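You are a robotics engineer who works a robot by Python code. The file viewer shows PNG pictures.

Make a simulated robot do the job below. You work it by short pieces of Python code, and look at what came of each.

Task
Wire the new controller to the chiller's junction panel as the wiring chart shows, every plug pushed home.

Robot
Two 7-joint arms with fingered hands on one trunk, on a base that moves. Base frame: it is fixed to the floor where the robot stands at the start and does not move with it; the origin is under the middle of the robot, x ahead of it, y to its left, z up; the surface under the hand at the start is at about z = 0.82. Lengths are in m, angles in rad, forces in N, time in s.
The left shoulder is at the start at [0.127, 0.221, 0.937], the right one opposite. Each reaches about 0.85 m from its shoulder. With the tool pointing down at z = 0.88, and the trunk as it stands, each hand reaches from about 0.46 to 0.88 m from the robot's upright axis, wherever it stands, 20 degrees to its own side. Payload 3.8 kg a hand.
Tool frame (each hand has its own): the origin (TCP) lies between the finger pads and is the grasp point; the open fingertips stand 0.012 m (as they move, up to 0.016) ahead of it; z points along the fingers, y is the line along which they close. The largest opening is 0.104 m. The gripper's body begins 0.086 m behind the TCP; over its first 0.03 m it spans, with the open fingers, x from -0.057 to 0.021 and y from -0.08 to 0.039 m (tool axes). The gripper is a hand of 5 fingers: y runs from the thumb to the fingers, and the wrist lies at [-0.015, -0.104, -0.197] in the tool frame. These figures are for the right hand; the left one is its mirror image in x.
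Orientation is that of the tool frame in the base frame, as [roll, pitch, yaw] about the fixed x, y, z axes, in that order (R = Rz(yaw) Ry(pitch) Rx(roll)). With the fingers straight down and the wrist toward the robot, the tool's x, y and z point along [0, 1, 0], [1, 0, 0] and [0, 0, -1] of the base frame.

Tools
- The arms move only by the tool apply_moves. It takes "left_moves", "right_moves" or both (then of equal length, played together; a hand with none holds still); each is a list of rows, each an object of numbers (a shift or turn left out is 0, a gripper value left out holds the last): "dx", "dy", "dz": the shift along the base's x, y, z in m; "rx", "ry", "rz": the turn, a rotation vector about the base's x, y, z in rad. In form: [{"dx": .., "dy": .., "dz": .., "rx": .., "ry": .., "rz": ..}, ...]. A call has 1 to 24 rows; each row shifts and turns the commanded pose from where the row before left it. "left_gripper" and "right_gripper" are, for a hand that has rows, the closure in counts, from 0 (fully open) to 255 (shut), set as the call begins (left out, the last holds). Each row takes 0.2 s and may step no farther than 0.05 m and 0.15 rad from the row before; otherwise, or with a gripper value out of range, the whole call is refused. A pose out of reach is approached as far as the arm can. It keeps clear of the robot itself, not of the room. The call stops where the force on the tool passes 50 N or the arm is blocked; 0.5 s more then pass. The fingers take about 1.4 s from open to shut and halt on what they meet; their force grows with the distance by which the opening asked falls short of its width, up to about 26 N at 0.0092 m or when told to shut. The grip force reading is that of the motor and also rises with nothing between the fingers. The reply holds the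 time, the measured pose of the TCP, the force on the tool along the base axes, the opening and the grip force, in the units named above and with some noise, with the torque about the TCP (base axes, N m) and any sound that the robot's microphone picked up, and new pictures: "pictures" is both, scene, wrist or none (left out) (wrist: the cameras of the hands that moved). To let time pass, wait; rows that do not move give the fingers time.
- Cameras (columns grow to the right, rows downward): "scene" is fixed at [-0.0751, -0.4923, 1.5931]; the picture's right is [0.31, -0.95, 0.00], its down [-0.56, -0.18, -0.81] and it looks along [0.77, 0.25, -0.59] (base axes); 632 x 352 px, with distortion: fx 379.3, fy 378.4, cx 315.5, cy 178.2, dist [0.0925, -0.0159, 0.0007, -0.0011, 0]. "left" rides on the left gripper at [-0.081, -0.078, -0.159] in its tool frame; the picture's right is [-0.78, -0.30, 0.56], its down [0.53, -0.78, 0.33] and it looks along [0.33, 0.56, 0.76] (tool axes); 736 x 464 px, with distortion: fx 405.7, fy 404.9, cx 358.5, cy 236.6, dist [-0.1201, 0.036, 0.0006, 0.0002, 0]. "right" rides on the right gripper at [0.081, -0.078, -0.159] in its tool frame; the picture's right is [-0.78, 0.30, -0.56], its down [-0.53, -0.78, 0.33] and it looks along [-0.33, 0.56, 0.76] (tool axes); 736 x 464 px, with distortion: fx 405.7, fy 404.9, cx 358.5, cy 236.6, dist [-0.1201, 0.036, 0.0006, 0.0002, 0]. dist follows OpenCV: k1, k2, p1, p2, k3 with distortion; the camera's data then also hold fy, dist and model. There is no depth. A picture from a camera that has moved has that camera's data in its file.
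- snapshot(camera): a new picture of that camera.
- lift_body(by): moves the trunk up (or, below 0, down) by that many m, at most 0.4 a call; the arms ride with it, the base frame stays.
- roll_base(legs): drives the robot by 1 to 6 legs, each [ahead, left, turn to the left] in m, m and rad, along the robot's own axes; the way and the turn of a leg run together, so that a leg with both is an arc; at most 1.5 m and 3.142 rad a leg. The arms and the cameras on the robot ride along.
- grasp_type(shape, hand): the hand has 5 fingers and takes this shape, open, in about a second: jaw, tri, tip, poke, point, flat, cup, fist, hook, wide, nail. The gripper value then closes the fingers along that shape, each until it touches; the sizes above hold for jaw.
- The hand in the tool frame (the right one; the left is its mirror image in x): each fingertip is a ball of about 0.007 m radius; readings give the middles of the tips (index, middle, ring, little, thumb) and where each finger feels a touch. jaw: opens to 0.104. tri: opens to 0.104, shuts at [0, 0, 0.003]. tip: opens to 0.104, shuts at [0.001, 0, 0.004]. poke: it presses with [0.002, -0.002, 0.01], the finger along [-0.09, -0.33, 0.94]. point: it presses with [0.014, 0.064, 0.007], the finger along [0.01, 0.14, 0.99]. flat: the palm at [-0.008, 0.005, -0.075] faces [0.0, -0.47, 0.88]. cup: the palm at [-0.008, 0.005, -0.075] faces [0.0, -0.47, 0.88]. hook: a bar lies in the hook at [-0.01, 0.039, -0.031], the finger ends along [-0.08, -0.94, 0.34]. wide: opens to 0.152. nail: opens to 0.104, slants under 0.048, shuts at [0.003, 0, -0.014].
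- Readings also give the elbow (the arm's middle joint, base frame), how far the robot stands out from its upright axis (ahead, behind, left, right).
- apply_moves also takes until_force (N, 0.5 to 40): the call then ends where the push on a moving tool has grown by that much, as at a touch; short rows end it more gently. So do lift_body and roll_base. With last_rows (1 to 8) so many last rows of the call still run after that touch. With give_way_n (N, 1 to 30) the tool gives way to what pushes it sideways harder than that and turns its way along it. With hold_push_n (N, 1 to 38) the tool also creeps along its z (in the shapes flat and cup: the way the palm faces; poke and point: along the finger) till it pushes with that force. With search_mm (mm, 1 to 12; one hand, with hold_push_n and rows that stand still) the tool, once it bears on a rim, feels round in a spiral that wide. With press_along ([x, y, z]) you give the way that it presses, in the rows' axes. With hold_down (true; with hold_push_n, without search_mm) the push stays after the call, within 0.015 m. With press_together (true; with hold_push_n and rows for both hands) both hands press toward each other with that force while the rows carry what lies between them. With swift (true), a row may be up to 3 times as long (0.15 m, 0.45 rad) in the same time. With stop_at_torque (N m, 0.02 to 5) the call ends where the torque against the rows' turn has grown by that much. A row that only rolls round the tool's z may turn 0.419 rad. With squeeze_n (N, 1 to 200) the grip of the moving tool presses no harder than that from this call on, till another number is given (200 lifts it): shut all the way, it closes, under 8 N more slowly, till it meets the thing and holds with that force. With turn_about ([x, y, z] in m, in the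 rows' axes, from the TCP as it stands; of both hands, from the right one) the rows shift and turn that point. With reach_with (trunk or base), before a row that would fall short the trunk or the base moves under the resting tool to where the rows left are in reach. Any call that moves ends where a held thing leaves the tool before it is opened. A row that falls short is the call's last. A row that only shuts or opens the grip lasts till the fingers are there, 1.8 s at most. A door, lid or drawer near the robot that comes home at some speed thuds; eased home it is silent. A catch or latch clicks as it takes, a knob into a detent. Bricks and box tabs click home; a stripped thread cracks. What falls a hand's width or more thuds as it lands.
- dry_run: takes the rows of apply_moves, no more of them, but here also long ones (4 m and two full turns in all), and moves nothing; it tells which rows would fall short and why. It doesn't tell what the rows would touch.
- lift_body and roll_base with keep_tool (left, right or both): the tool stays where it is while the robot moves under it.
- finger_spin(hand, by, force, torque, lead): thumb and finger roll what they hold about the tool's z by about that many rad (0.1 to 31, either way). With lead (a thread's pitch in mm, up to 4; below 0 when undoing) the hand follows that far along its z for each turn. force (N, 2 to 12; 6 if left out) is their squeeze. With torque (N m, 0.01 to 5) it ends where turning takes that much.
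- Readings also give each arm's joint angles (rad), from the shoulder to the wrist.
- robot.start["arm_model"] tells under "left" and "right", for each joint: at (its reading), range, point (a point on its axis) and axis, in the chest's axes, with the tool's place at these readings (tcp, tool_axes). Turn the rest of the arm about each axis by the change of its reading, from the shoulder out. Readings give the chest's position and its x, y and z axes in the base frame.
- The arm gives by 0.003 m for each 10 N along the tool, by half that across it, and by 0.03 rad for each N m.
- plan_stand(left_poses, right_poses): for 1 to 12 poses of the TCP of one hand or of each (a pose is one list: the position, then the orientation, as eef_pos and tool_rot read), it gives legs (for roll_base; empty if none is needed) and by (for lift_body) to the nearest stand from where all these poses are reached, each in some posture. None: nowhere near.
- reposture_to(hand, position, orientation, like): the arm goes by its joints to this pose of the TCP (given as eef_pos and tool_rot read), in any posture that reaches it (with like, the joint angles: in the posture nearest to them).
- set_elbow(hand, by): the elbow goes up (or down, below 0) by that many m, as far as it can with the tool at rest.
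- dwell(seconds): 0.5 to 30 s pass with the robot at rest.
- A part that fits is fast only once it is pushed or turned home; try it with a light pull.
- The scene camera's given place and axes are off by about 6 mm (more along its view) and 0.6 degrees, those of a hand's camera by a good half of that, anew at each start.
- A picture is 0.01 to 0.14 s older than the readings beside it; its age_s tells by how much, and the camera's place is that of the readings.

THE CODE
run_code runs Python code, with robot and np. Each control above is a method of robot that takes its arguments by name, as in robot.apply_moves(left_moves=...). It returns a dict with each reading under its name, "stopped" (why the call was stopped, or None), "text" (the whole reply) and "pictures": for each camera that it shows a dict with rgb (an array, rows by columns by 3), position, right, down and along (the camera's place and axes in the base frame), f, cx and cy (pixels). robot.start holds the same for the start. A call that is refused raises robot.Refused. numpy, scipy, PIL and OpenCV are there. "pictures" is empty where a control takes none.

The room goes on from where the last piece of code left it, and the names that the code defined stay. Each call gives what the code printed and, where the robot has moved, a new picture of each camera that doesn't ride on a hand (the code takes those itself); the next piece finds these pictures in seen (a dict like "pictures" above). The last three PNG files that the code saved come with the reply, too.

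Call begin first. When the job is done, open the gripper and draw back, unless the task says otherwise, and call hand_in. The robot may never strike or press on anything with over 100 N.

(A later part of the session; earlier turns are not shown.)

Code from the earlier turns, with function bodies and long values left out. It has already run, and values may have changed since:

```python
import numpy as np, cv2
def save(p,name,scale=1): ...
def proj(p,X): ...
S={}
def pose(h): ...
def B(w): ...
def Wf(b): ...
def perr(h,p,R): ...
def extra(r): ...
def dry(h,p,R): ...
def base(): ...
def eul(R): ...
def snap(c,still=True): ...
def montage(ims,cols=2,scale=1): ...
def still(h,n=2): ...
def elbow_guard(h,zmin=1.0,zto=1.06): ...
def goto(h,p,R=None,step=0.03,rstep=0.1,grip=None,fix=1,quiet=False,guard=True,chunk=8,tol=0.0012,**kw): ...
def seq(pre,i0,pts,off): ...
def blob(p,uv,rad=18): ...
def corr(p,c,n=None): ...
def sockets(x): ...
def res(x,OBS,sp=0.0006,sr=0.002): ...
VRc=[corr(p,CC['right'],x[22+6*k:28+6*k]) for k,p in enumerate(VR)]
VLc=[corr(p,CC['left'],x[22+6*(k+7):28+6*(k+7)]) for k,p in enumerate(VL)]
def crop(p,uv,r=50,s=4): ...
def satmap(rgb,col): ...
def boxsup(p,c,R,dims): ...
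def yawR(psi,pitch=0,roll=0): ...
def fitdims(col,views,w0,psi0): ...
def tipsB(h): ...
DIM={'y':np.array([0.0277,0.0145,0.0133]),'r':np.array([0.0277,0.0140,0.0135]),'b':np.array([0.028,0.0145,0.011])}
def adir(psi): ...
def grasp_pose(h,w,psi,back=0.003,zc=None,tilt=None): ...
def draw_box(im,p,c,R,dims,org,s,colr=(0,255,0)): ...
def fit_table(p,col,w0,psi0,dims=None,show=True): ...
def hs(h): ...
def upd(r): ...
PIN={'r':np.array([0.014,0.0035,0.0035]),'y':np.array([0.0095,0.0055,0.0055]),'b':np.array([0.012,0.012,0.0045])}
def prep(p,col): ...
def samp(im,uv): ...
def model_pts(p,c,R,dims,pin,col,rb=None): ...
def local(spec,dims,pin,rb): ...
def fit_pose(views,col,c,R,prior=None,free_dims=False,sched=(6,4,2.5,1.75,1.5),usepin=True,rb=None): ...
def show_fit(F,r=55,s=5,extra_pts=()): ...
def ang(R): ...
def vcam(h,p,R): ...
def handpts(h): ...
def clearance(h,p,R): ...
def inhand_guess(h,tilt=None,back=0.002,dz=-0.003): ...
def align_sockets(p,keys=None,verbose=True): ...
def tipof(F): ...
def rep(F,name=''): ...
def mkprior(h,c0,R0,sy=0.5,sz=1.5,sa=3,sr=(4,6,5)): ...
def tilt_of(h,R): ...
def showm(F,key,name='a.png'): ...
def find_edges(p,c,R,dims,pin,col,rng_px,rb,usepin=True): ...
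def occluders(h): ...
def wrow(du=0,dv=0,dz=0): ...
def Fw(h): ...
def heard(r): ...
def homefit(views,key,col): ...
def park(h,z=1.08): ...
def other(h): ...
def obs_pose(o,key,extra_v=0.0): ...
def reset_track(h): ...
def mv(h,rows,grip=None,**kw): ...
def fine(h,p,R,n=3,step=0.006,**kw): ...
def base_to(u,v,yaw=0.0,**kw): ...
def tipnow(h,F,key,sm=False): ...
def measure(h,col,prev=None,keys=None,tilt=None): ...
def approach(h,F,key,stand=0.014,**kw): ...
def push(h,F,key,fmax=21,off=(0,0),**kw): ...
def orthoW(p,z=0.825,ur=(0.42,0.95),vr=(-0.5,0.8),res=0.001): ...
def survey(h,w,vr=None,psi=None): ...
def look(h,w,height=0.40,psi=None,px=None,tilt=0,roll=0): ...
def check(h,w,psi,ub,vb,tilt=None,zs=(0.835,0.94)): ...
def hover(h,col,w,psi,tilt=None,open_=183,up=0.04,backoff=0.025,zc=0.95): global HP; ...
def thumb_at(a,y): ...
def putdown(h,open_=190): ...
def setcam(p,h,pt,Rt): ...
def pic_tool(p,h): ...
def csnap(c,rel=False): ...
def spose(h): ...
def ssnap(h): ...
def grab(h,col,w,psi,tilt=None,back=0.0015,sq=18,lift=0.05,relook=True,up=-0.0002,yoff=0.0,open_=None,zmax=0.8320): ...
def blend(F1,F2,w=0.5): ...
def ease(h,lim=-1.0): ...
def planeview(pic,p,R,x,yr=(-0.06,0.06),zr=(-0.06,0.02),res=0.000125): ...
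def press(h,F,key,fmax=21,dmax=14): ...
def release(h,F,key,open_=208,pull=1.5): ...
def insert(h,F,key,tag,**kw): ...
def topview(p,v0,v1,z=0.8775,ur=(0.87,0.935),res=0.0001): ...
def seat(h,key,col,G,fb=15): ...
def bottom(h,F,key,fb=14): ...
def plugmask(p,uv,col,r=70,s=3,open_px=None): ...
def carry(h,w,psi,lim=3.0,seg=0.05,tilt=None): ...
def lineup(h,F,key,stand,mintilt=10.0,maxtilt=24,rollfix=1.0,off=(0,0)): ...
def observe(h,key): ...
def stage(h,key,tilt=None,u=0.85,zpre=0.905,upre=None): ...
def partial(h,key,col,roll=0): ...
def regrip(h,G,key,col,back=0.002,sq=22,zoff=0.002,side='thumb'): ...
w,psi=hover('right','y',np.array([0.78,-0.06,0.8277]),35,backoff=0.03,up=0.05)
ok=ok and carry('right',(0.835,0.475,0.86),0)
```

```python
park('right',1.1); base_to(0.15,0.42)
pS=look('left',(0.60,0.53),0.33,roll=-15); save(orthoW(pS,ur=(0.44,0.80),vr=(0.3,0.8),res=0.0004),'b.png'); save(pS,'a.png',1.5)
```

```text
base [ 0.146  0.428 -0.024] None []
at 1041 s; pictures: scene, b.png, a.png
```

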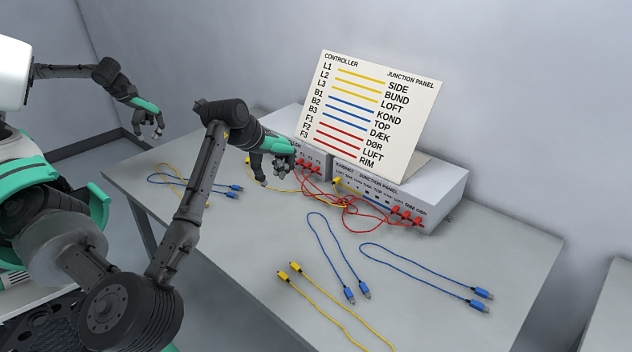

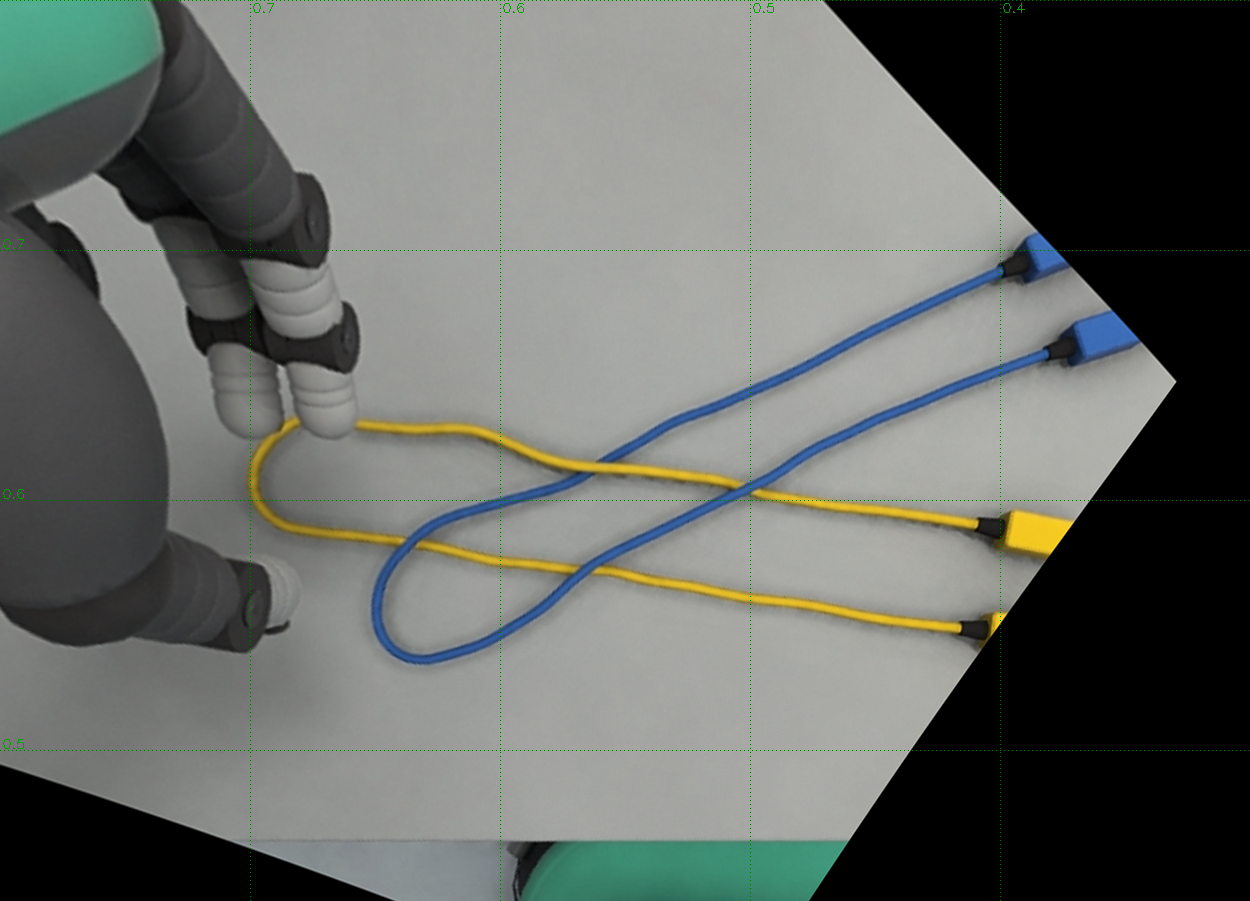

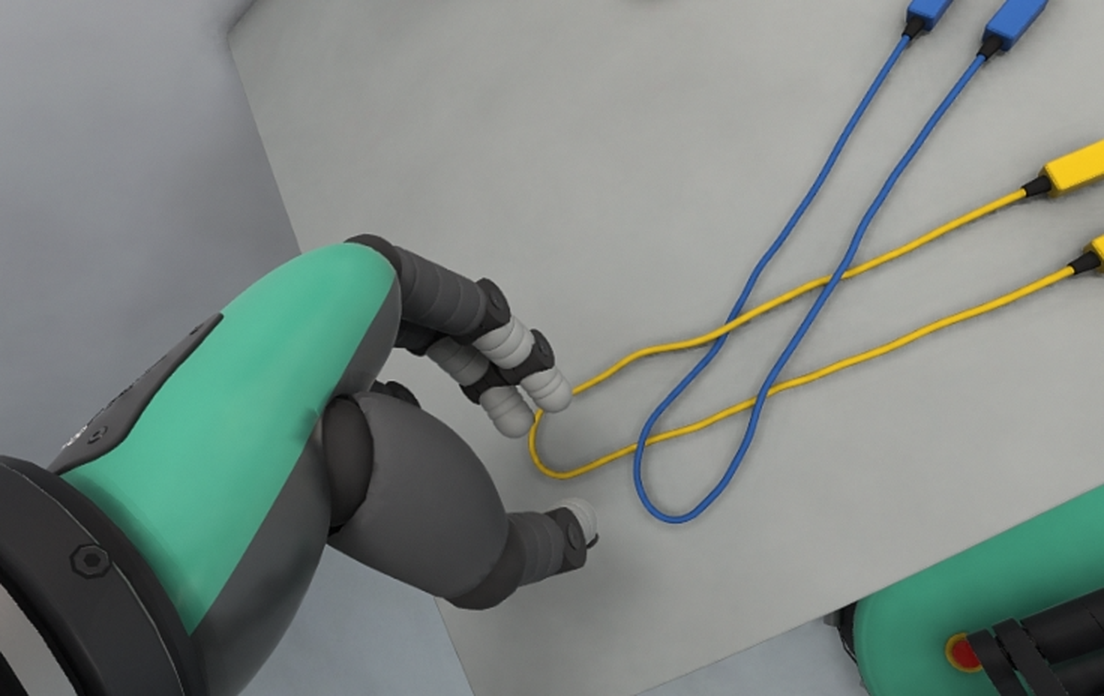

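```python
park('right',1.1); base_to(0.10,0.15)
w,psi=hover('left','b',np.array([0.665,0.359,0.8265]),-72,backoff=0.03); hb1=HP
goto('left',pose('left')[0]+[0,0,0.04],quiet=True,fix=0)
hb2=look('left',(0.665,0.359),0.22,psi=-150,px=(480,250))
hb3=look('left',(0.665,0.359),0.22,psi=-20,px=(500,200))
def fit_shift(views,col,c,R):
    # allow each view its own small offset first, then fit sizes
    vs=[]
    for v in views:
        G=fit_pose([v],col,c,R,mkprior(None,c,R,2,0.1,2,(0.3,0.3,2)),sched=(6,4,2.5,2),usepin=False); d=G['c']-c; print((Wf(d)*1e3).round(1),G['inl'],G['n'])
        q=dict(v); q['position']=v['position']-d; vs.append(q)
    return fit_pose(vs,col,c,R,free_dims=True,sched=(3,2.5,2,1.5))
G=fit_shift([hb1,hb2,hb3],'b',B([w[0],w[1],0.826]),yawR(np.radians(psi))); rep(G); print(G['dims']*1e3,G['pin']*1e3); save(montage(show_fit(G,50,4),3),'a.png')
```

```text
base [ 0.105  0.151 -0.026] None []
left at [0.6565 0.3904 0.8697] err mm [-1.6 -0.3  2.9] rot [-0.003 -0.002 -0.   ] F [0.1, -0.4, 1.3] q [ 1.65  1.21 -1.69  2.01  0.86 -1.04  1.43] elb [0.3  0.63 1.12] []
plug b [0.6652 0.3599 0.8265] psi -72.6 rms 0.43
[-0.3 -0.  -0. ] 53 80
[ 1.  -0.9  0. ] 47 54
[-0.3  0.8  0. ] 50 81
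 c [0.6656 0.3598 0.825 ] rpy [  4.4   0.4 -72.7] tip [0.673  0.3359 0.8249] n 260 229 med 0.54 sd [0.11 0.06 0.34 0.84 0.82 0.25]
[27.194  14.3251 15.3285] [11.4152 12.2607  9.9079]
at 1057 s; pictures: scene, a.png
```

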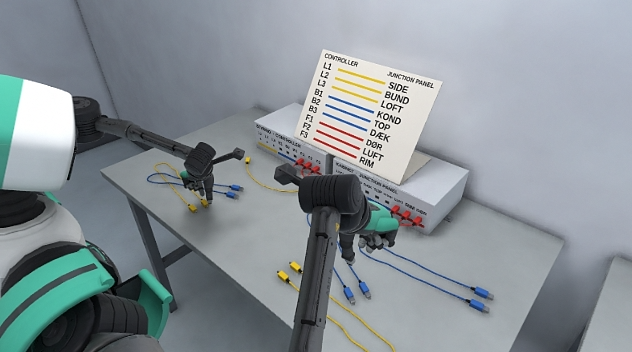

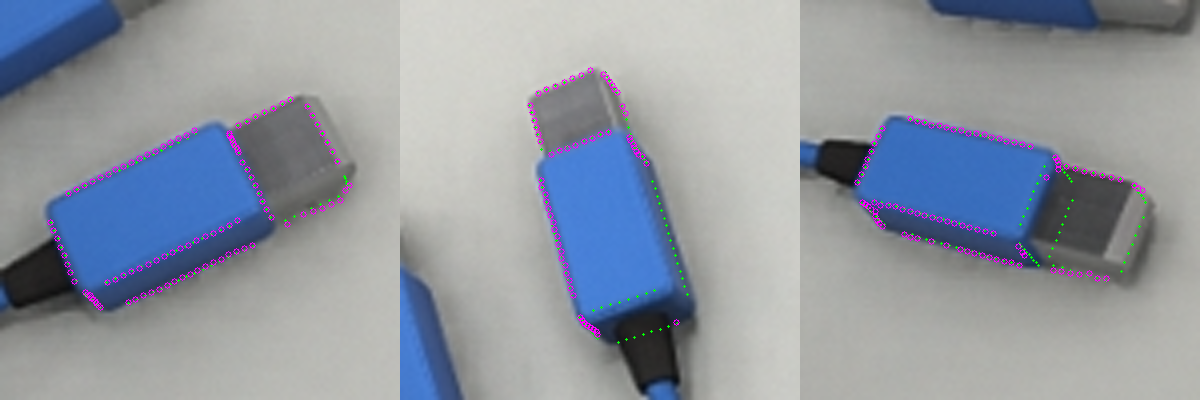

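```python
ims=[crop(v,proj(v,G['c']+G['R'][:,0]*0.012)[0],32,8) for v in (hb1,hb2,hb3)]
def faceview(p,vc,w=0.03,hh=0.02,res=0.00006):
    vs=np.arange(vc+w/2,vc-w/2,-res); zs=np.arange(0.8708+hh/2,0.8708-hh/2,-res); ZZ,VV=np.meshgrid(zs,vs,indexing='ij')
    uv=proj(p,B(np.c_[np.full(ZZ.size,0.9211),VV.ravel(),ZZ.ravel()])).astype(np.float32).reshape(len(zs),len(vs),2)
    im=cv2.remap(p['rgb'],uv[...,0],uv[...,1],cv2.INTER_CUBIC); im[::int(0.005/res),::5]=(0,255,0); im[::5,::int(0.005/res)]=(0,255,0); return im
ims+=[faceview(VRc[3],0.3202),faceview(VLc[3],0.0125),faceview(VRc[2],0.3921)]
save(montage(ims,3),'a.png')
```

```text
at 1057 s; pictures: a.png
```

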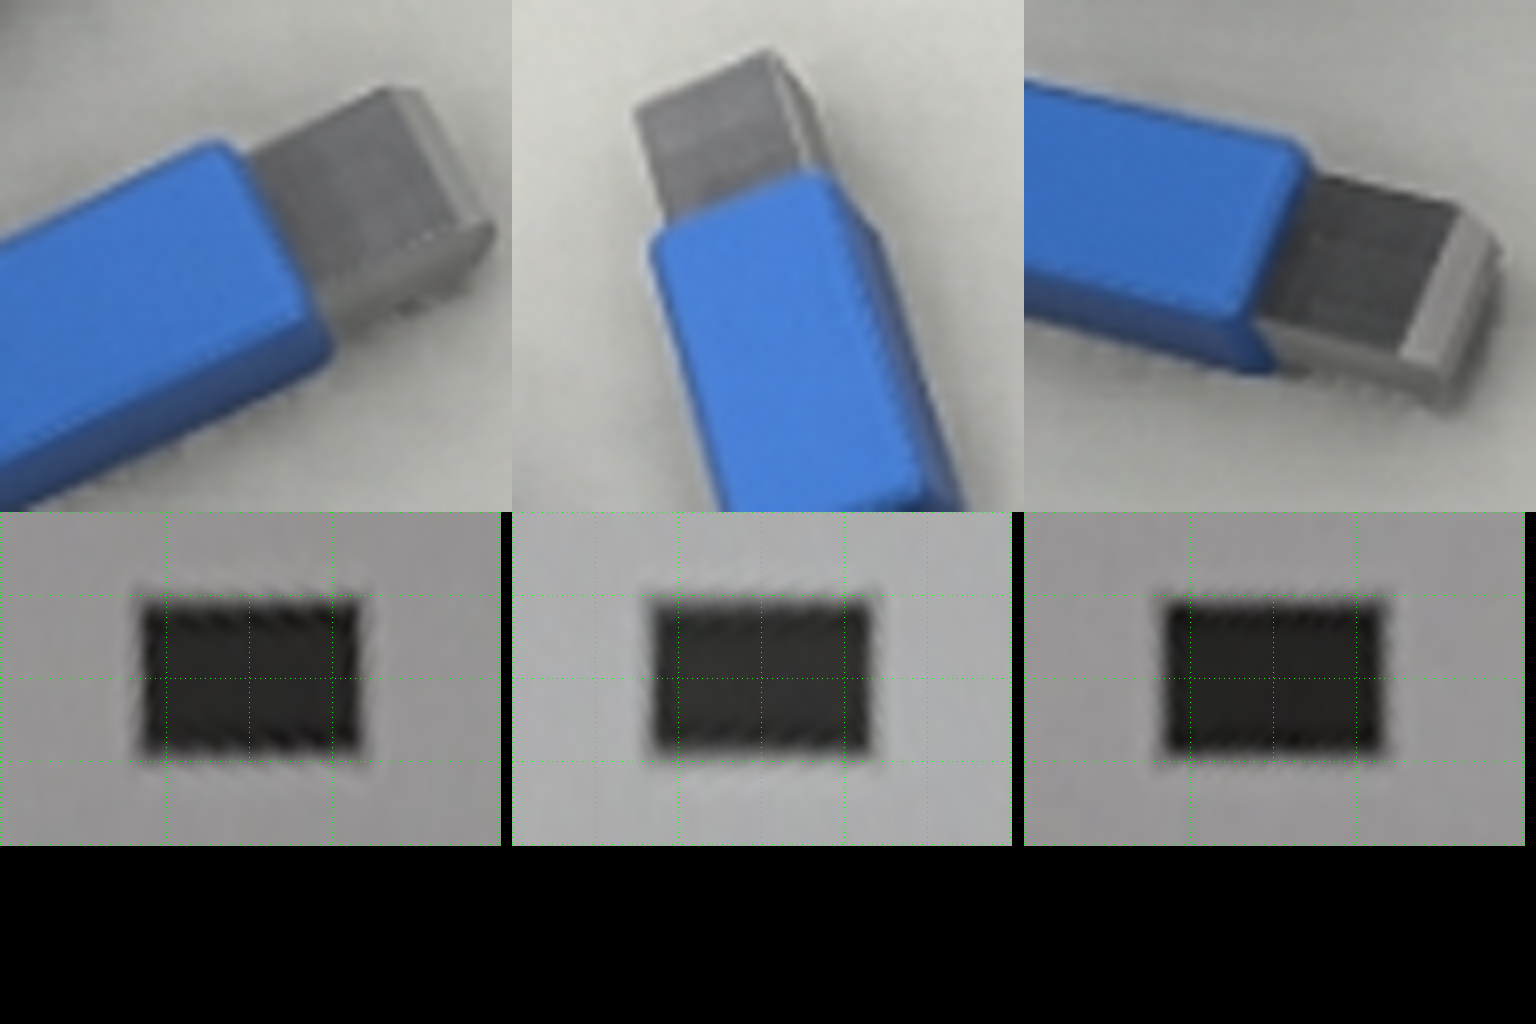

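```python
from scipy.spatial import ConvexHull
_old_model=model_pts
CHL,CHH,CHW=0.58,0.5,1.0
def nose_spec(cam,dims,pin):
    V=np.array([[x,sy*wy,sz*wz] for x,wy,wz in((-1,1,1),(CHL,1,1),(1,CHW,CHH)) for sy in(-1,1) for sz in(-1,1)],float)
    X=V*pin/2; cm=cam-np.array([dims[0]/2+pin[0]/2,0,0]); H=ConvexHull(X); out=[]
    vis=H.equations[:,:3]@cm+H.equations[:,3]>0
    for f in range(len(H.simplices)):
        for j,g in enumerate(H.neighbors[f]):
            if vis[f] and not vis[g]:
                a,b=[H.simplices[f][k] for k in range(3) if k!=j]
                if V[a,0]==-1 and V[b,0]==-1: continue
                e=X[b]-X[a]; L=np.linalg.norm(e); e/=L; n=max(1,int(L/0.0016))
                for t in ((np.arange(n)+0.5)/n*0.8+0.1):
                    s=V[a]*(1-t)+V[b]*t; nn=np.cross(e,cm-s*pin/2); nn/=np.linalg.norm(nn)
                    if nn@(s*pin/2)<0: nn=-nn
                    out.append((3,s,e,nn))
    return out
def model_pts(p,c,R,dims,pin,col,rb=None):
    sp=_old_model(p,c,R,dims,pin,col)
    if col!='b': return sp
    m=sp[0]<2; L=list(zip(*[a[m] for a in sp]))+nose_spec((p['position']-c)@R,dims,pin)
    return [np.array(a) for a in zip(*L)]
DIM['b']=np.array([0.0277,0.0145,0.013]); PIN['b']=np.array([0.0135,0.0118,0.008])
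G=fit_shift([hb1,hb2,hb3],'b',B([w[0],w[1],0.8272]),yawR(np.radians(psi))); rep(G); print(G['dims']*1e3,G['pin']*1e3,G['sd'][6:]); save(montage(show_fit(G,42,6),3),'a.png')
```

```text
[-0.5 -0.3 -0. ] 72 85
[ 0.3 -0.  -0. ] 48 58
[-0.5 -0.3  0. ] 69 80
 c [0.6658 0.36   0.8255] rpy [  5.9   1.2 -72. ] tip [0.6741 0.3343 0.8249] n 254 219 med 0.48 sd [0.13 0.07 0.42 0.92 0.72 0.26]
[27.3307 14.2517 16.9895] [13.2715 11.2999 13.2106] [0.1384 0.116  0.8729 0.1609 0.3658 1.7673]
at 1057 s; pictures: a.png
```

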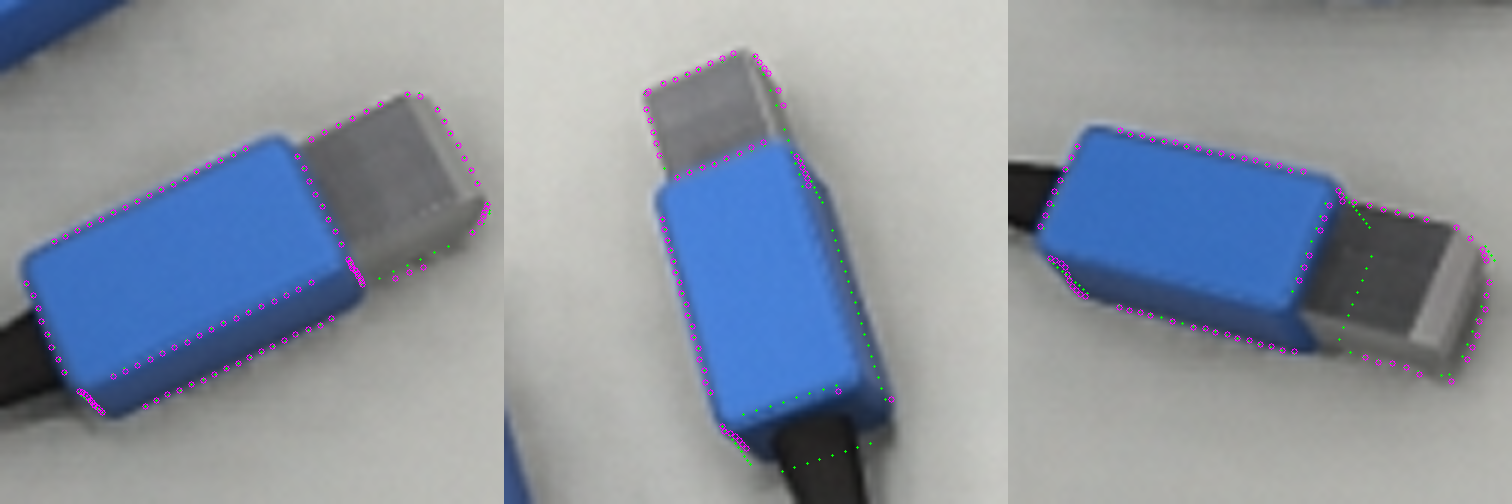

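```python
c0=B([0.6655,0.36,0.8272]); R0=yawR(np.radians(-72.3))
G=fit_pose(G['views'],'b',c0,R0,mkprior(None,c0,R0,2,2,2,(0.1,0.1,2)),free_dims=True,sched=(3,2.5,2,1.5)); rep(G); print(G['dims']*1e3,G['pin']*1e3,G['sd'][6:])
DIM['b']=np.array([0.0276,0.0145,0.0133]); PIN['b']=np.array([0.0135,0.0117,0.008])
w,psi=hover('left','b',np.array([0.6655,0.36,0.8277]),-72.3,backoff=0.03)
ok=grab('left','b',w,psi,open_=192,sq=18,lift=0.06)
```

```text
c [0.6652 0.3598 0.8275] rpy [  0.    0.  -72.2] tip [0.6733 0.3343 0.8275] n 274 229 med 0.56 sd [0.09 0.06 0.27 0.1  0.1  0.24]
[27.3767 14.6531 12.3752] [13.0347 12.0731  7.0188] [0.1404 0.1245 0.403  0.1833 0.4878 1.566 ]
left at [0.6574 0.3904 0.8732] err mm [-1.9  0.8 -0.6] rot [-0.001  0.003  0.001] F [0.5, -0.4, 1.1] q [ 1.88  1.19 -1.96  2.01  0.89 -0.98  1.48] elb [0.31 0.62 1.14] []
plug b [0.6649 0.3597 0.8276] psi -72.8 rms 0.59
relook [ 0.5  0.3 -0. ] psi -72.4 59 44
touchdown True tips z [0.8347 0.8309 0.8341] [None, [0.0105, 0.0362, 0.0021], None, None, None]
 
gap 0.007 Fg 18.0 tips [-0.0078  0.0044  0.0027] [-0.0007 -0.0066  0.0006] touch [None, [0.0057, 0.0089, 0.0111], None, None, [0.0021, -0.0049, 0.0072]] F [-0.3  0.4  0.3] tcp [0.6641 0.3606 0.898 ]
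at 1069 s; pictures: scene, a.png
```

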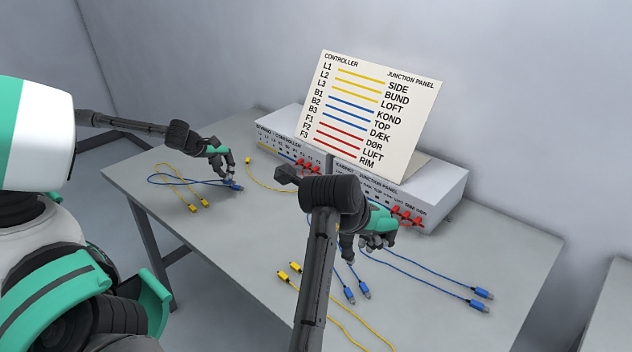

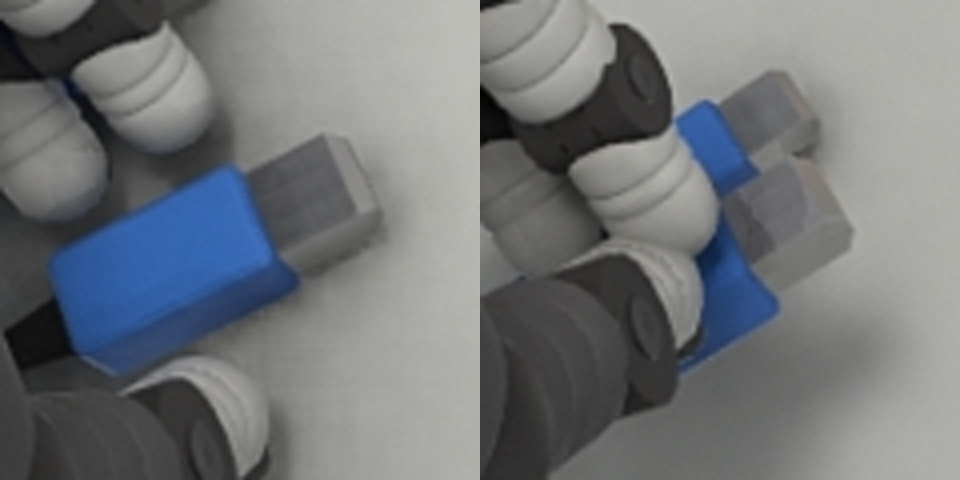

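```python
r=mv('left',[wrow(-0.003,-0.001,-0.008)]*6); hs('left'); print(r['stopped'],heard(r))
r=mv('left',[dict(dz=-0.0015)]*12,until_force=1.8); hs('left'); print(r['stopped'],heard(r))
mv('left',[{}],190); still('left'); mv('left',[dict(dz=0.01)]*3)
w,psi=hover('left','b',np.array([0.647,0.354,0.8277]),-72.3,backoff=0.03)
```

```text
gap 0.0069 Fg 18.0 tips [-0.0078  0.0044  0.0027] [-0.0008 -0.0051  0.0013] touch [None, [0.0061, 0.0093, 0.0108], None, None, [0.0023, -0.0051, 0.0073]] F [ 1.   0.4 -0.7] tcp [0.644  0.3533 0.8491]
None 
gap 0.0069 Fg 18.2 tips [-0.0078  0.0044  0.0027] [-0.0013 -0.0056  0.0005] touch [None, [0.0057, 0.008, 0.0108], None, None, [0.0021, -0.0048, 0.0067]] F [-0.7  0.5 -0.2] tcp [0.644  0.3534 0.8456]
stopped in row 4 (left hand): the force on the tool changed by as much as was asked; the commanded pose now lies on the row's line, as far along as the tool got 
left at [0.6362 0.3861 0.8714] err mm [ 0.8 -1.   1.2] rot [ 0.    -0.007  0.   ] F [0.2, -0.6, 1.0] q [ 1.82  1.24 -1.89  2.09  0.86 -1.01  1.5 ] elb [0.3  0.63 1.14] []
plug b [0.6431 0.3554 0.8276] psi -69.2 rms 0.59
at 1077 s; pictures: scene, a.png
```

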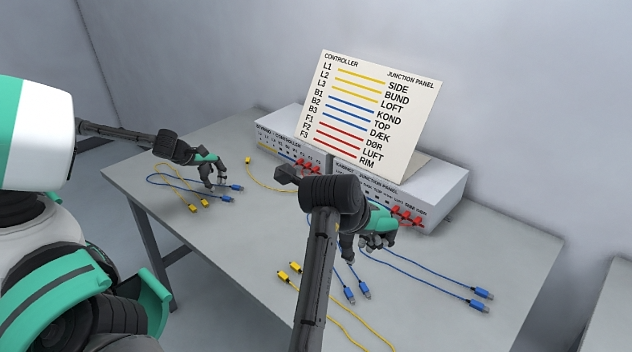

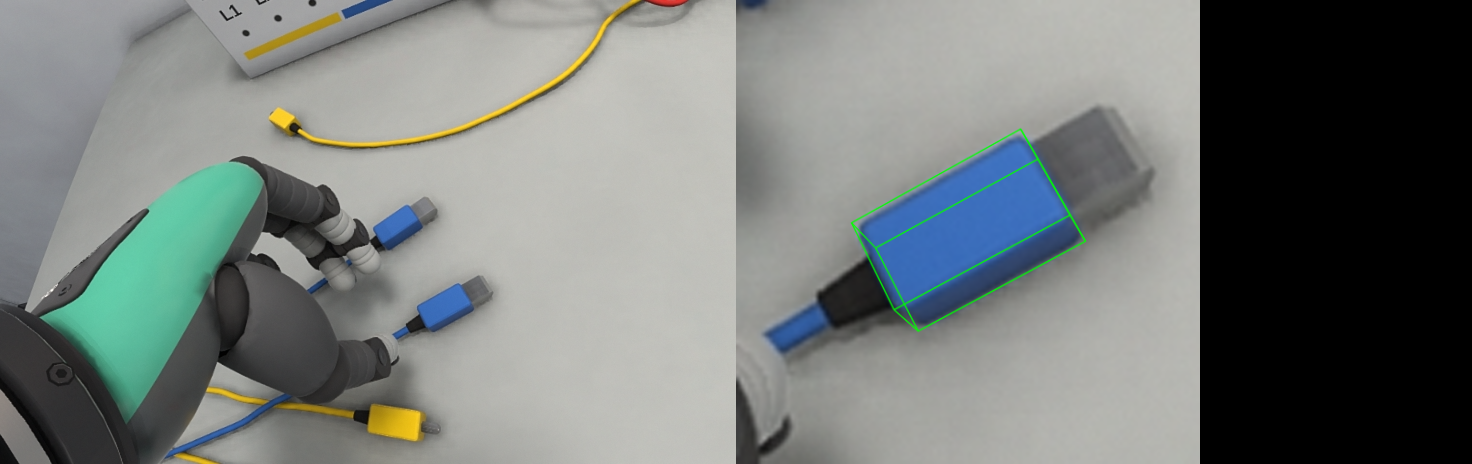

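```python
DIM['b']=np.array([0.0276,0.0145,0.0127])
def grab(h,col,w,psi,tilt=None,back=0.0015,sq=20,lift=0.05,relook=True,up=-0.0002,yoff=0.0,open_=None,zmax=0.8310):
    pg,Rg=grasp_pose(h,w,psi,back=back,zc=0.8300,tilt=tilt); pg=pg+Rg[:,1]*yoff
    goto(h,pg+[0,0,0.02],Rg,quiet=True,fix=0,grip=open_)
    r=goto(h,pg+[0,0,0.007],Rg,step=0.007,quiet=True,fix=0,guard=False,until_force=5)
    if r['stopped']: hs(h); return False
    still(h)
    if relook:
        pic=csnap(h,rel=True); pic['occ']=occluders(h)
        c0=B(w); R0=yawR(np.radians(psi))
        G=fit_pose([pic],col,c0,R0,mkprior(h,c0,R0,3,0.2,3,(0.5,0.5,4)),sched=(6,4,2.5,2),usepin=False)
        w2=Wf(G['c']); d=w2-w; print('relook',(d*1e3).round(1),'psi',ang(G['R'])[2],G['n'],G['inl'])
        if np.linalg.norm(d[:2])<0.005 and G['inl']>22: w=np.array([w2[0],w2[1],w[2]])
        pg,Rg=grasp_pose(h,w,psi,back=back,zc=0.8300,tilt=tilt); pg=pg+Rg[:,1]*yoff
    dp,dr=perr(h,pg,Rg)
    r=mv(h,[dict(dx=dp[0],dy=dp[1],dz=-0.002),dict(dz=-0.002)]+[dict(dz=-0.001)]*9,until_force=2.0)
    tc=S.get(h+'_touch'); print('touchdown',bool(r['stopped']),'tips z',tipsB(h)[[0,1,4],2],tc)
    i0=crop(csnap(h),(330 if h=='right' else 390,300),60,4)
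    bad=any(t is not None and t[2]<0.007 for t in (tc or []))
    if bad or tipsB(h)[[0,1,4],2].min()>zmax: print('too high'); save(i0,'a.png'); return False
    yb=Rg[:,1]*(-yoff)
    mv(h,[dict(dz=up,dx=yb[0],dy=yb[1])])
    r=mv(h,[{}],255,squeeze_n=sq); still(h,2); tc=S.get(h+'_touch')
    if not(tc and tc[0] and tc[1] and tc[4]) or max(tc[i][2] for i in(0,1,4))>0.0075:
        print('poor grip'); hs(h); save(montage([i0,crop(csnap(h),(330 if h=='right' else 390,300),60,4)]),'a.png'); return False
    r=mv(h,[dict(dz=0.005)]*2+[dict(dz=(lift-0.01)/3)]*3+[{}]*2); print(r['stopped'] or '',heard(r))
    fg=S[h+'_finger_force']
    if 5<fg<sq-2: mv(h,[{}]*3,255,squeeze_n=float(min(30,sq*sq/fg)))
    hs(h)
    save(montage([i0,crop(csnap(h),(330 if h=='right' else 390,300),60,4)]),'a.png')
    return True
ok=grab('left','b',w,psi,open_=188,sq=18,lift=0.08)
if ok:
    carry('left',(0.508,0.352,0.91),-92); carry('left',(0.505,0.34,0.85),-92); putdown('left',185); mv('left',[wrow(0,0.012,0.015)]*4); still('left'); p=csnap('left'); save(p,'b.png',1.5)
    wBn,psBn,_=fit_table(p,'b',(0.505,0.337),-92)
```

```text
relook [-0.2 -1.9 -0. ] psi -68.6 57 43
touchdown True tips z [0.831  0.8275 0.8292] [None, [0.0127, 0.0189, 0.0125], None, None, None]
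 
gap 0.0117 Fg 17.4 tips [-0.009   0.0123  0.0039] [-0.0003 -0.0122  0.0016] touch [[-0.0089, 0.0079, 0.0029], [0.0101, 0.007, 0.002], None, None, [0.0009, -0.0085, 0.0032]] F [-0.5  0.3  0.1] tcp [0.6401 0.3573 0.9138]
carried to [0.511  0.351  0.9117] pull [0.2, 0.1, 0.2] gap 0.0106 err 3.6
carried to [0.504  0.3398 0.8498] pull [0.5, 0.2] gap 0.0106 err 1.1
plug b [0.5039 0.3366 0.8273] psi -92.4 rms 1.87
at 1101 s; pictures: scene, a.png, b.png
```

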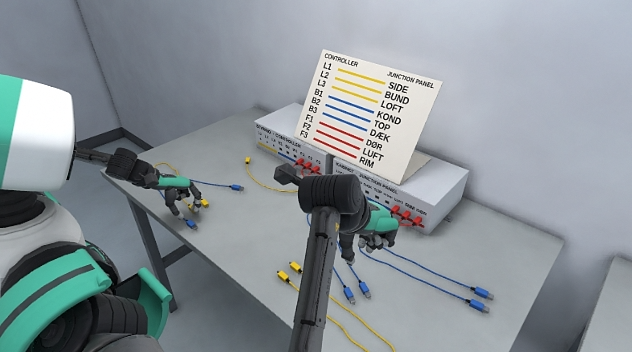

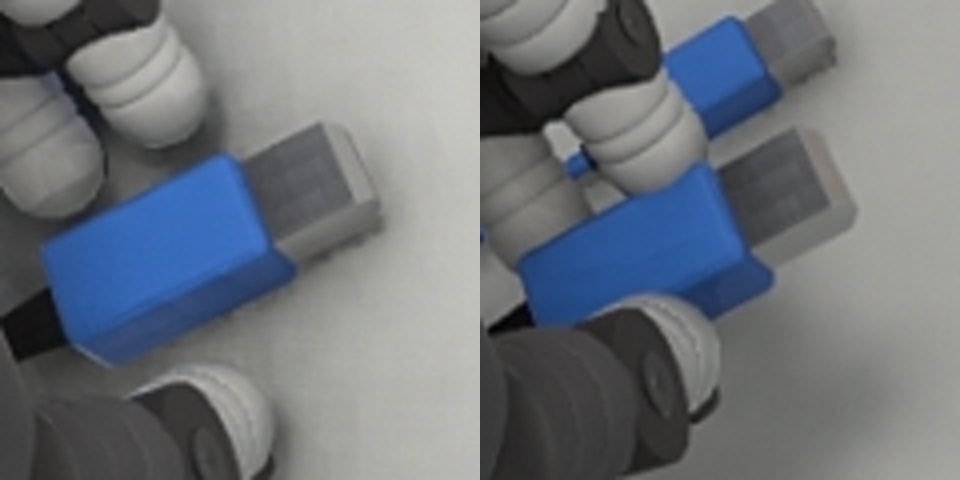

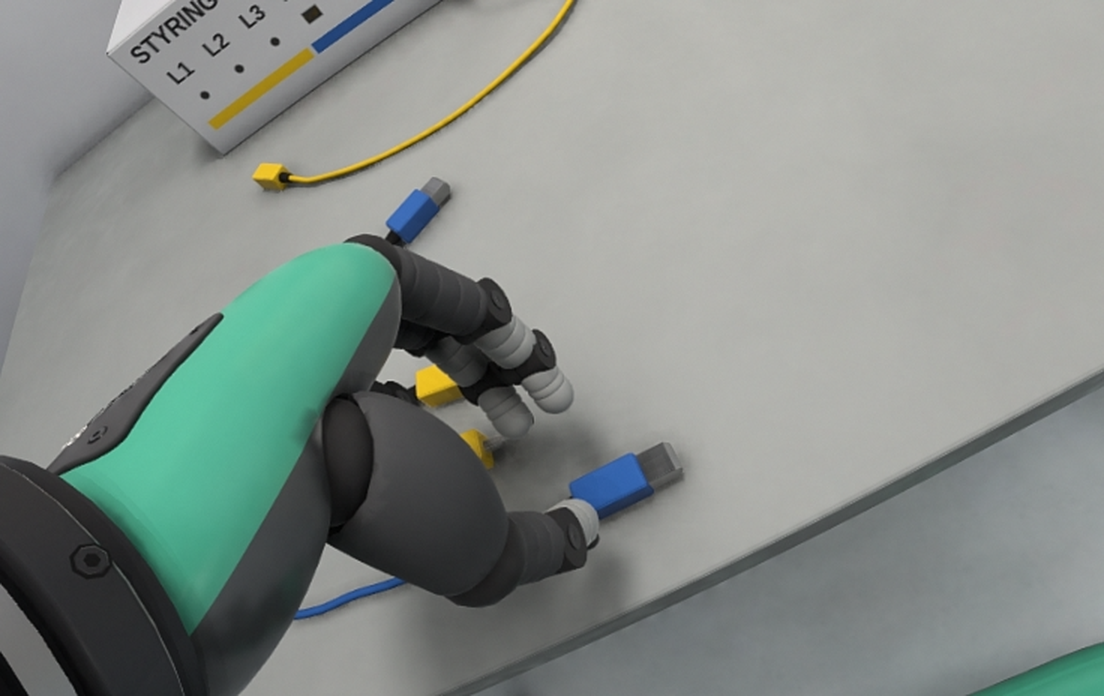

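```python
w,psi=hover('left','y',np.array([0.585,0.388,0.8277]),-96,backoff=0.03); save(HP,'b.png',1.5)
ok=grab('left','y',w,psi,open_=194,yoff=0.001,lift=0.09)
```

```text
left at [0.5078 0.345  0.8773] err mm [-0.9 -0.7 72.7] rot [-0.002  0.001  0.   ] F [0.5, -0.3, -0.4] q [ 1.73  1.55 -1.84  2.51  0.82 -0.95  1.25] elb [0.21 0.66 1.12] []
left at [0.591  0.4197 0.8714] err mm [-2.5  0.9  1.2] rot [0.    0.003 0.001] F [-0.7, 0.4, 0.5] q [ 1.68  1.51 -1.75  2.13  1.18 -0.76  0.75] elb [0.22 0.66 1.13] []
plug y [0.5853 0.3868 0.8277] psi -101.1 rms 0.60
relook [-0.   0.2 -0. ] psi -100.8 60 44
touchdown True tips z [0.8321 0.8288 0.8313] [None, [0.013, 0.0175, 0.0111], None, None, None]
 
gap 0.0098 Fg 19.8 tips [-0.0081  0.0112  0.0032] [-0.0003 -0.0129  0.0019] touch [[-0.0079, 0.0064, 0.0024], [0.0077, 0.0073, 0.004], None, None, [-0.0006, -0.0081, 0.0015]] F [-0.2  0.1  0.6] tcp [0.5827 0.388  0.9224]
at 1114 s; pictures: scene, b.png, a.png
```

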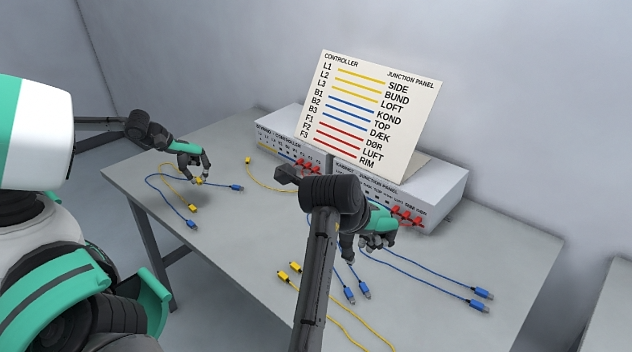

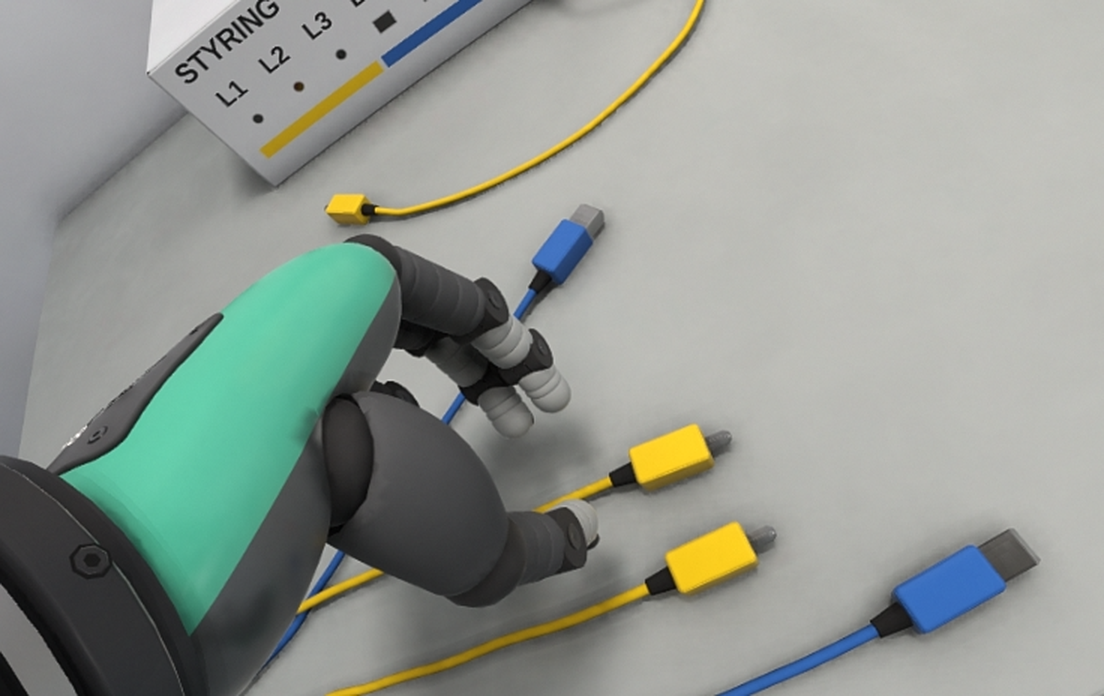

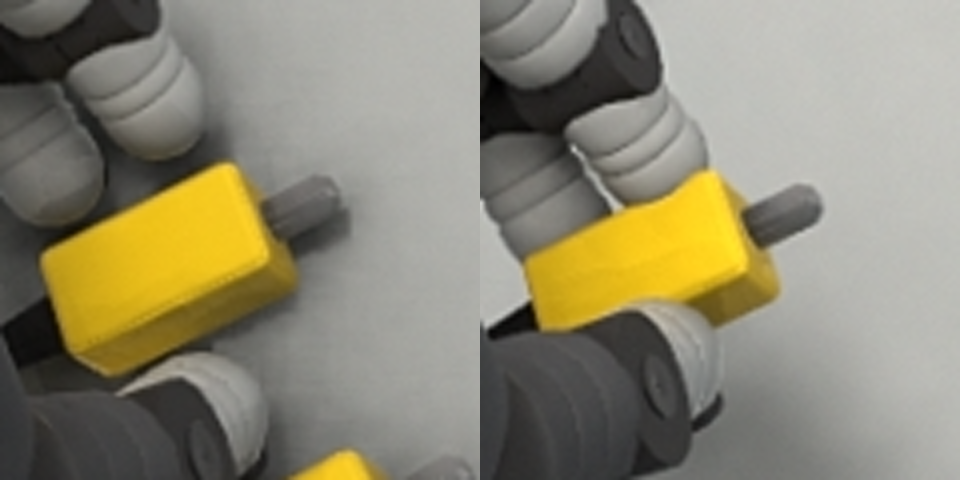

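```python
ok=carry('left',(0.63,0.42,0.93),-70)
base_to(0.225,0.23); hs('left')
ok=ok and carry('left',(0.81,0.505,0.91),-10)
if ok:
    stage('left','C0'); F=measure('left','y'); showm(F,'C0','c.png')
    if F['inl']>60 and F['med']<0.9: F,st=insert('left',F,'C0','yelA')
```

```text
carried to [0.6307 0.4203 0.9298] pull [0.2, 0.5] gap 0.01 err 0.8
base [ 0.225  0.228 -0.025] None []
gap 0.01 Fg 19.9 tips [-0.0085  0.0115  0.0043] [-0.0003 -0.0129  0.0019] touch [[-0.0075, 0.0071, 0.0034], [0.0082, 0.0058, 0.0042], None, None, [-0.0003, -0.0084, 0.0031]] F [-0.3 -0.3 -0.2] tcp [0.7498 0.5008 0.9311]
carried to [0.8109 0.5043 0.9088] pull [0.2, 0.4, 0.6] gap 0.0104 err 1.7
gap 0.0107 Fg 20.3 tips [-0.0072  0.0112  0.0043] [-0.0015 -0.0134  0.0017] touch [[-0.008, 0.0064, 0.0036], [0.0069, 0.0058, 0.0028], None, None, [-0.0009, -0.0078, 0.0017]] F [-0.3 -0.5 -0.2] tcp [0.8511 0.5005 0.8761]
  q [ 1.66  0.64 -1.65  1.36  0.95 -1.77  2.37] elbow [0.5382 0.5948 1.1107]
align ['C0', 'C1', 'C2', 'C3', 'C4', 'C5'] before [ 0.09 -1.05] shift [0.08 1.16 0.23] [-0.1 -0.2  0. ] rms 0.3
 c [0.8522 0.4983 0.8716] rpy [2.8 1.6 3.3] tip [0.8755 0.4996 0.8709] n 90 74 med 0.59 sd [0.11 0.15 0.24 1.55 0.97 0.65]
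  in tool [-1.1 -2.1  5.2] tilt 11.0 nres 6
align ['C0', 'C1', 'C2', 'C3', 'C4', 'C5'] before [ 0.09 -1.21] shift [0.03 1.21 0.29] [-0.  -0.3  0.1] rms 0.29
 c [0.8795 0.4997 0.8706] rpy [ 0.2 -2.  -0.7] tip [0.9029 0.4994 0.8714] n 86 74 med 0.60 sd [0.1  0.13 0.24 1.36 0.99 0.65]
  in tool [-1.3 -1.8  5.2] tilt 12.5 nres 11
  tip-socket mm [-18.2  -0.6   0.5]
  tip change in tool [-0.4 -0.2 -0.9]
  cmd 1 [ 0.1 -0.7  2.5] [-1.4 -0.3  0.2]  
  cmd 3 [ 2.2 -0.4  1.4] [-2.9  0.4 -0.9]  
  cmd 5 [3.5 1.  1. ] [-4.3  0.4 -0.7]  
  cmd 7 [4.9 2.  1.3] [-5.1  1.3 -0.8]  
  cmd 9 [5.6 1.8 1.5] [-8.3  2.   0.2]  
  cmd 11 [6.6 0.7 1.4] [-10.8   2.1   0.2]  
  cmd 13 [7.9 2.4 1.8] [-14.7   1.4   0.1]  
  cmd 15 [9.1 0.7 1.8] [-16.4   1.2   0.7]  
  cmd 17 [11.7  1.3  2. ] [-16.2   1.5   1. ]  
  cmd 19 [11.8  2.7  2.6] [-21.    0.8   1. ]  
  cmd 21 [12.1  2.7  2.5] [-22.9   1.6   1.3]  
nosnap
at 1151 s; pictures: scene, c.png, a.png
```

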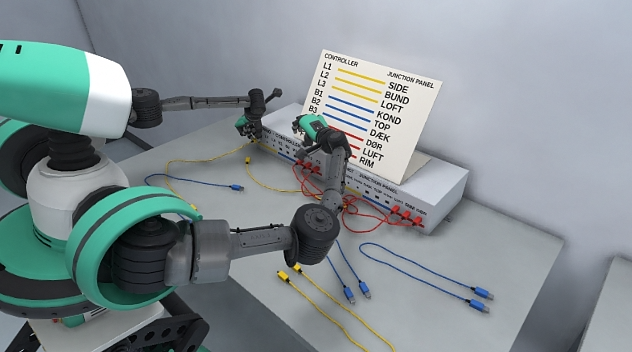

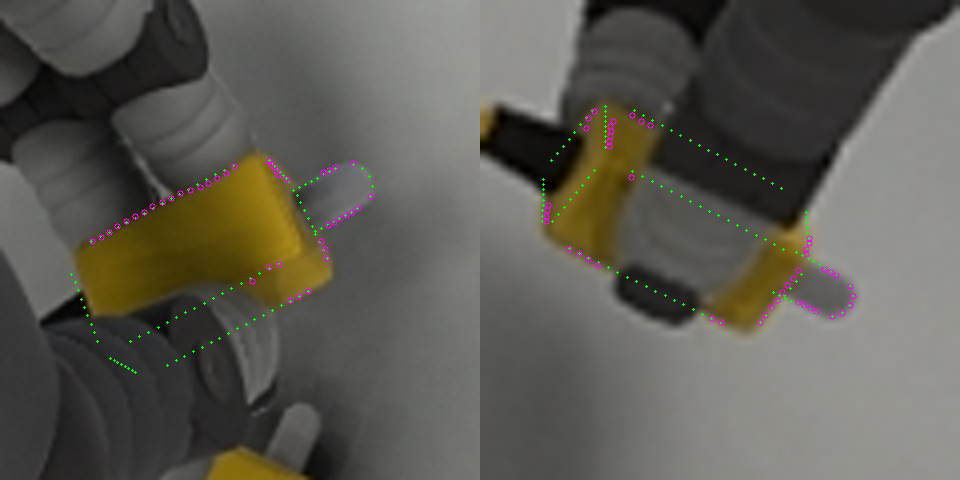

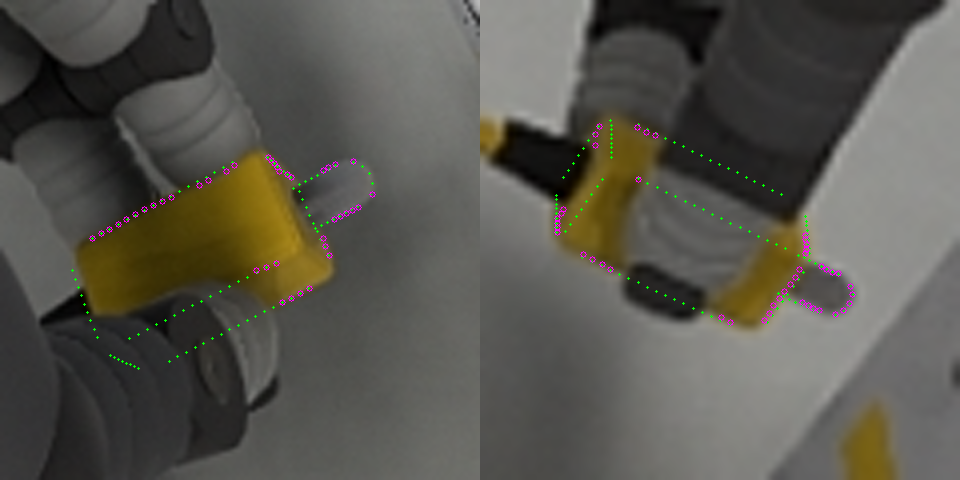

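```python
import inspect
still('left'); hs('left'); print(Fw('left'))
a=csnap('left'); b=csnap('right')
from PIL import Image
Image.fromarray(a['rgb']).save('a.png'); Image.fromarray(b['rgb']).save('b.png')
```

```text
gap 0.0111 Fg 20.1 tips [-0.0082  0.0096  0.0029] [ 0.0021 -0.0123  0.0025] touch [[-0.0099, 0.0078, 0.004], [0.011, 0.0068, 0.0043], None, None, [0.0024, -0.0079, 0.0023]] F [-23.1   2.    0.7] tcp [0.9076 0.5049 0.8782]
[-23.1229   2.0143   0.74  ]
at 1152 s; pictures: scene, a.png, b.png
```

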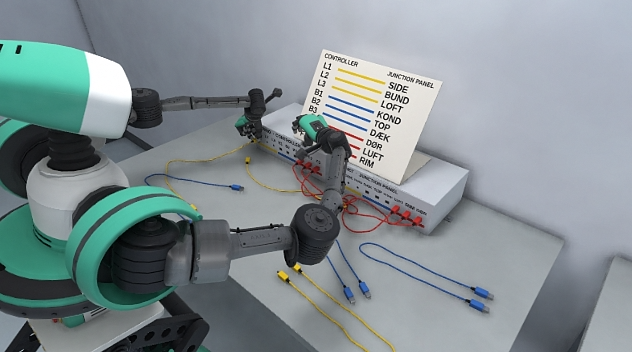

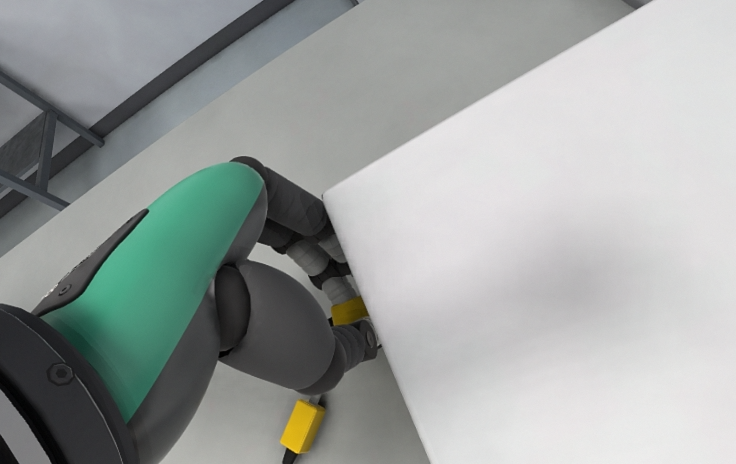

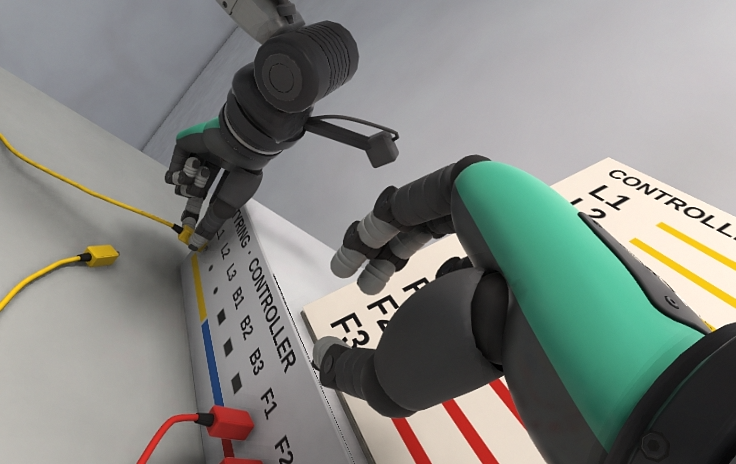

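```python
ease('left')
r=mv('left',[{}],208); still('left'); hs('left')
r=mv('left',[wrow(-0.002,0,0.007)]*4,until_force=5); print(r['stopped'],heard(r))
```

```text
  eased [-0.8  0.6  1.9] 
gap 0.0213 Fg 0.0 tips [-0.0085  0.0151  0.0043] [ 0.0006 -0.0176  0.002 ] touch [[-0.0172, 0.0257, -0.0079], None, None, None, None] F [-0.7 -0.  -0.1] tcp [0.9069 0.5021 0.8755]
None
at 1159 s; pictures: scene
```

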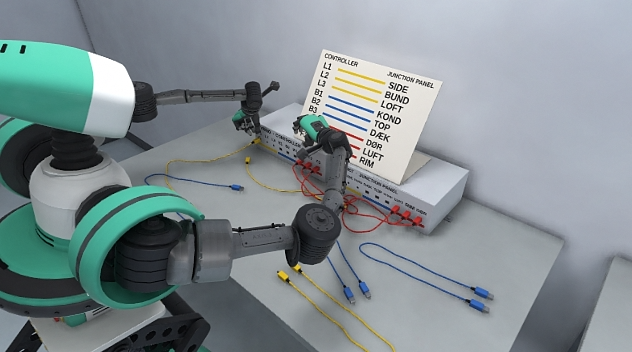

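```python
r=mv('left',[wrow(-0.011,0,0.001)]*3+[{}]*2); hs('left'); reset_track('left'); still('left')
G=partial('left','C0','y'); print(Wf(G['c']), DIM['y'], 'gap mm', (0.921-Wf(G['c'])[0]-DIM['y'][0]/2)*1e3)
```

```text
gap 0.0186 Fg 0.1 tips [-0.0094  0.0157  0.0042] [ 0.0004 -0.0182  0.0033] touch None F [-0.4 -0.2 -0.2] tcp [0.8642 0.5035 0.9077]
align ['C1', 'C2', 'C3', 'C4', 'C5'] before [-0.71 -1.33] shift [-0.34  1.52 -0.  ] [-0.2  0.1  0.2] rms 0.4
 c [0.9025 0.5007 0.8706] rpy [-1.4 -0.9 -3.3] tip [0.9258 0.4994 0.871 ] n 159 122 med 0.53 sd [0.1  0.08 0.16 0.66 0.97 0.62]
[0.9025 0.5007 0.8706] [0.0277 0.0145 0.0135] gap mm 4.673952205860228
at 1161 s; pictures: scene, a.png
```

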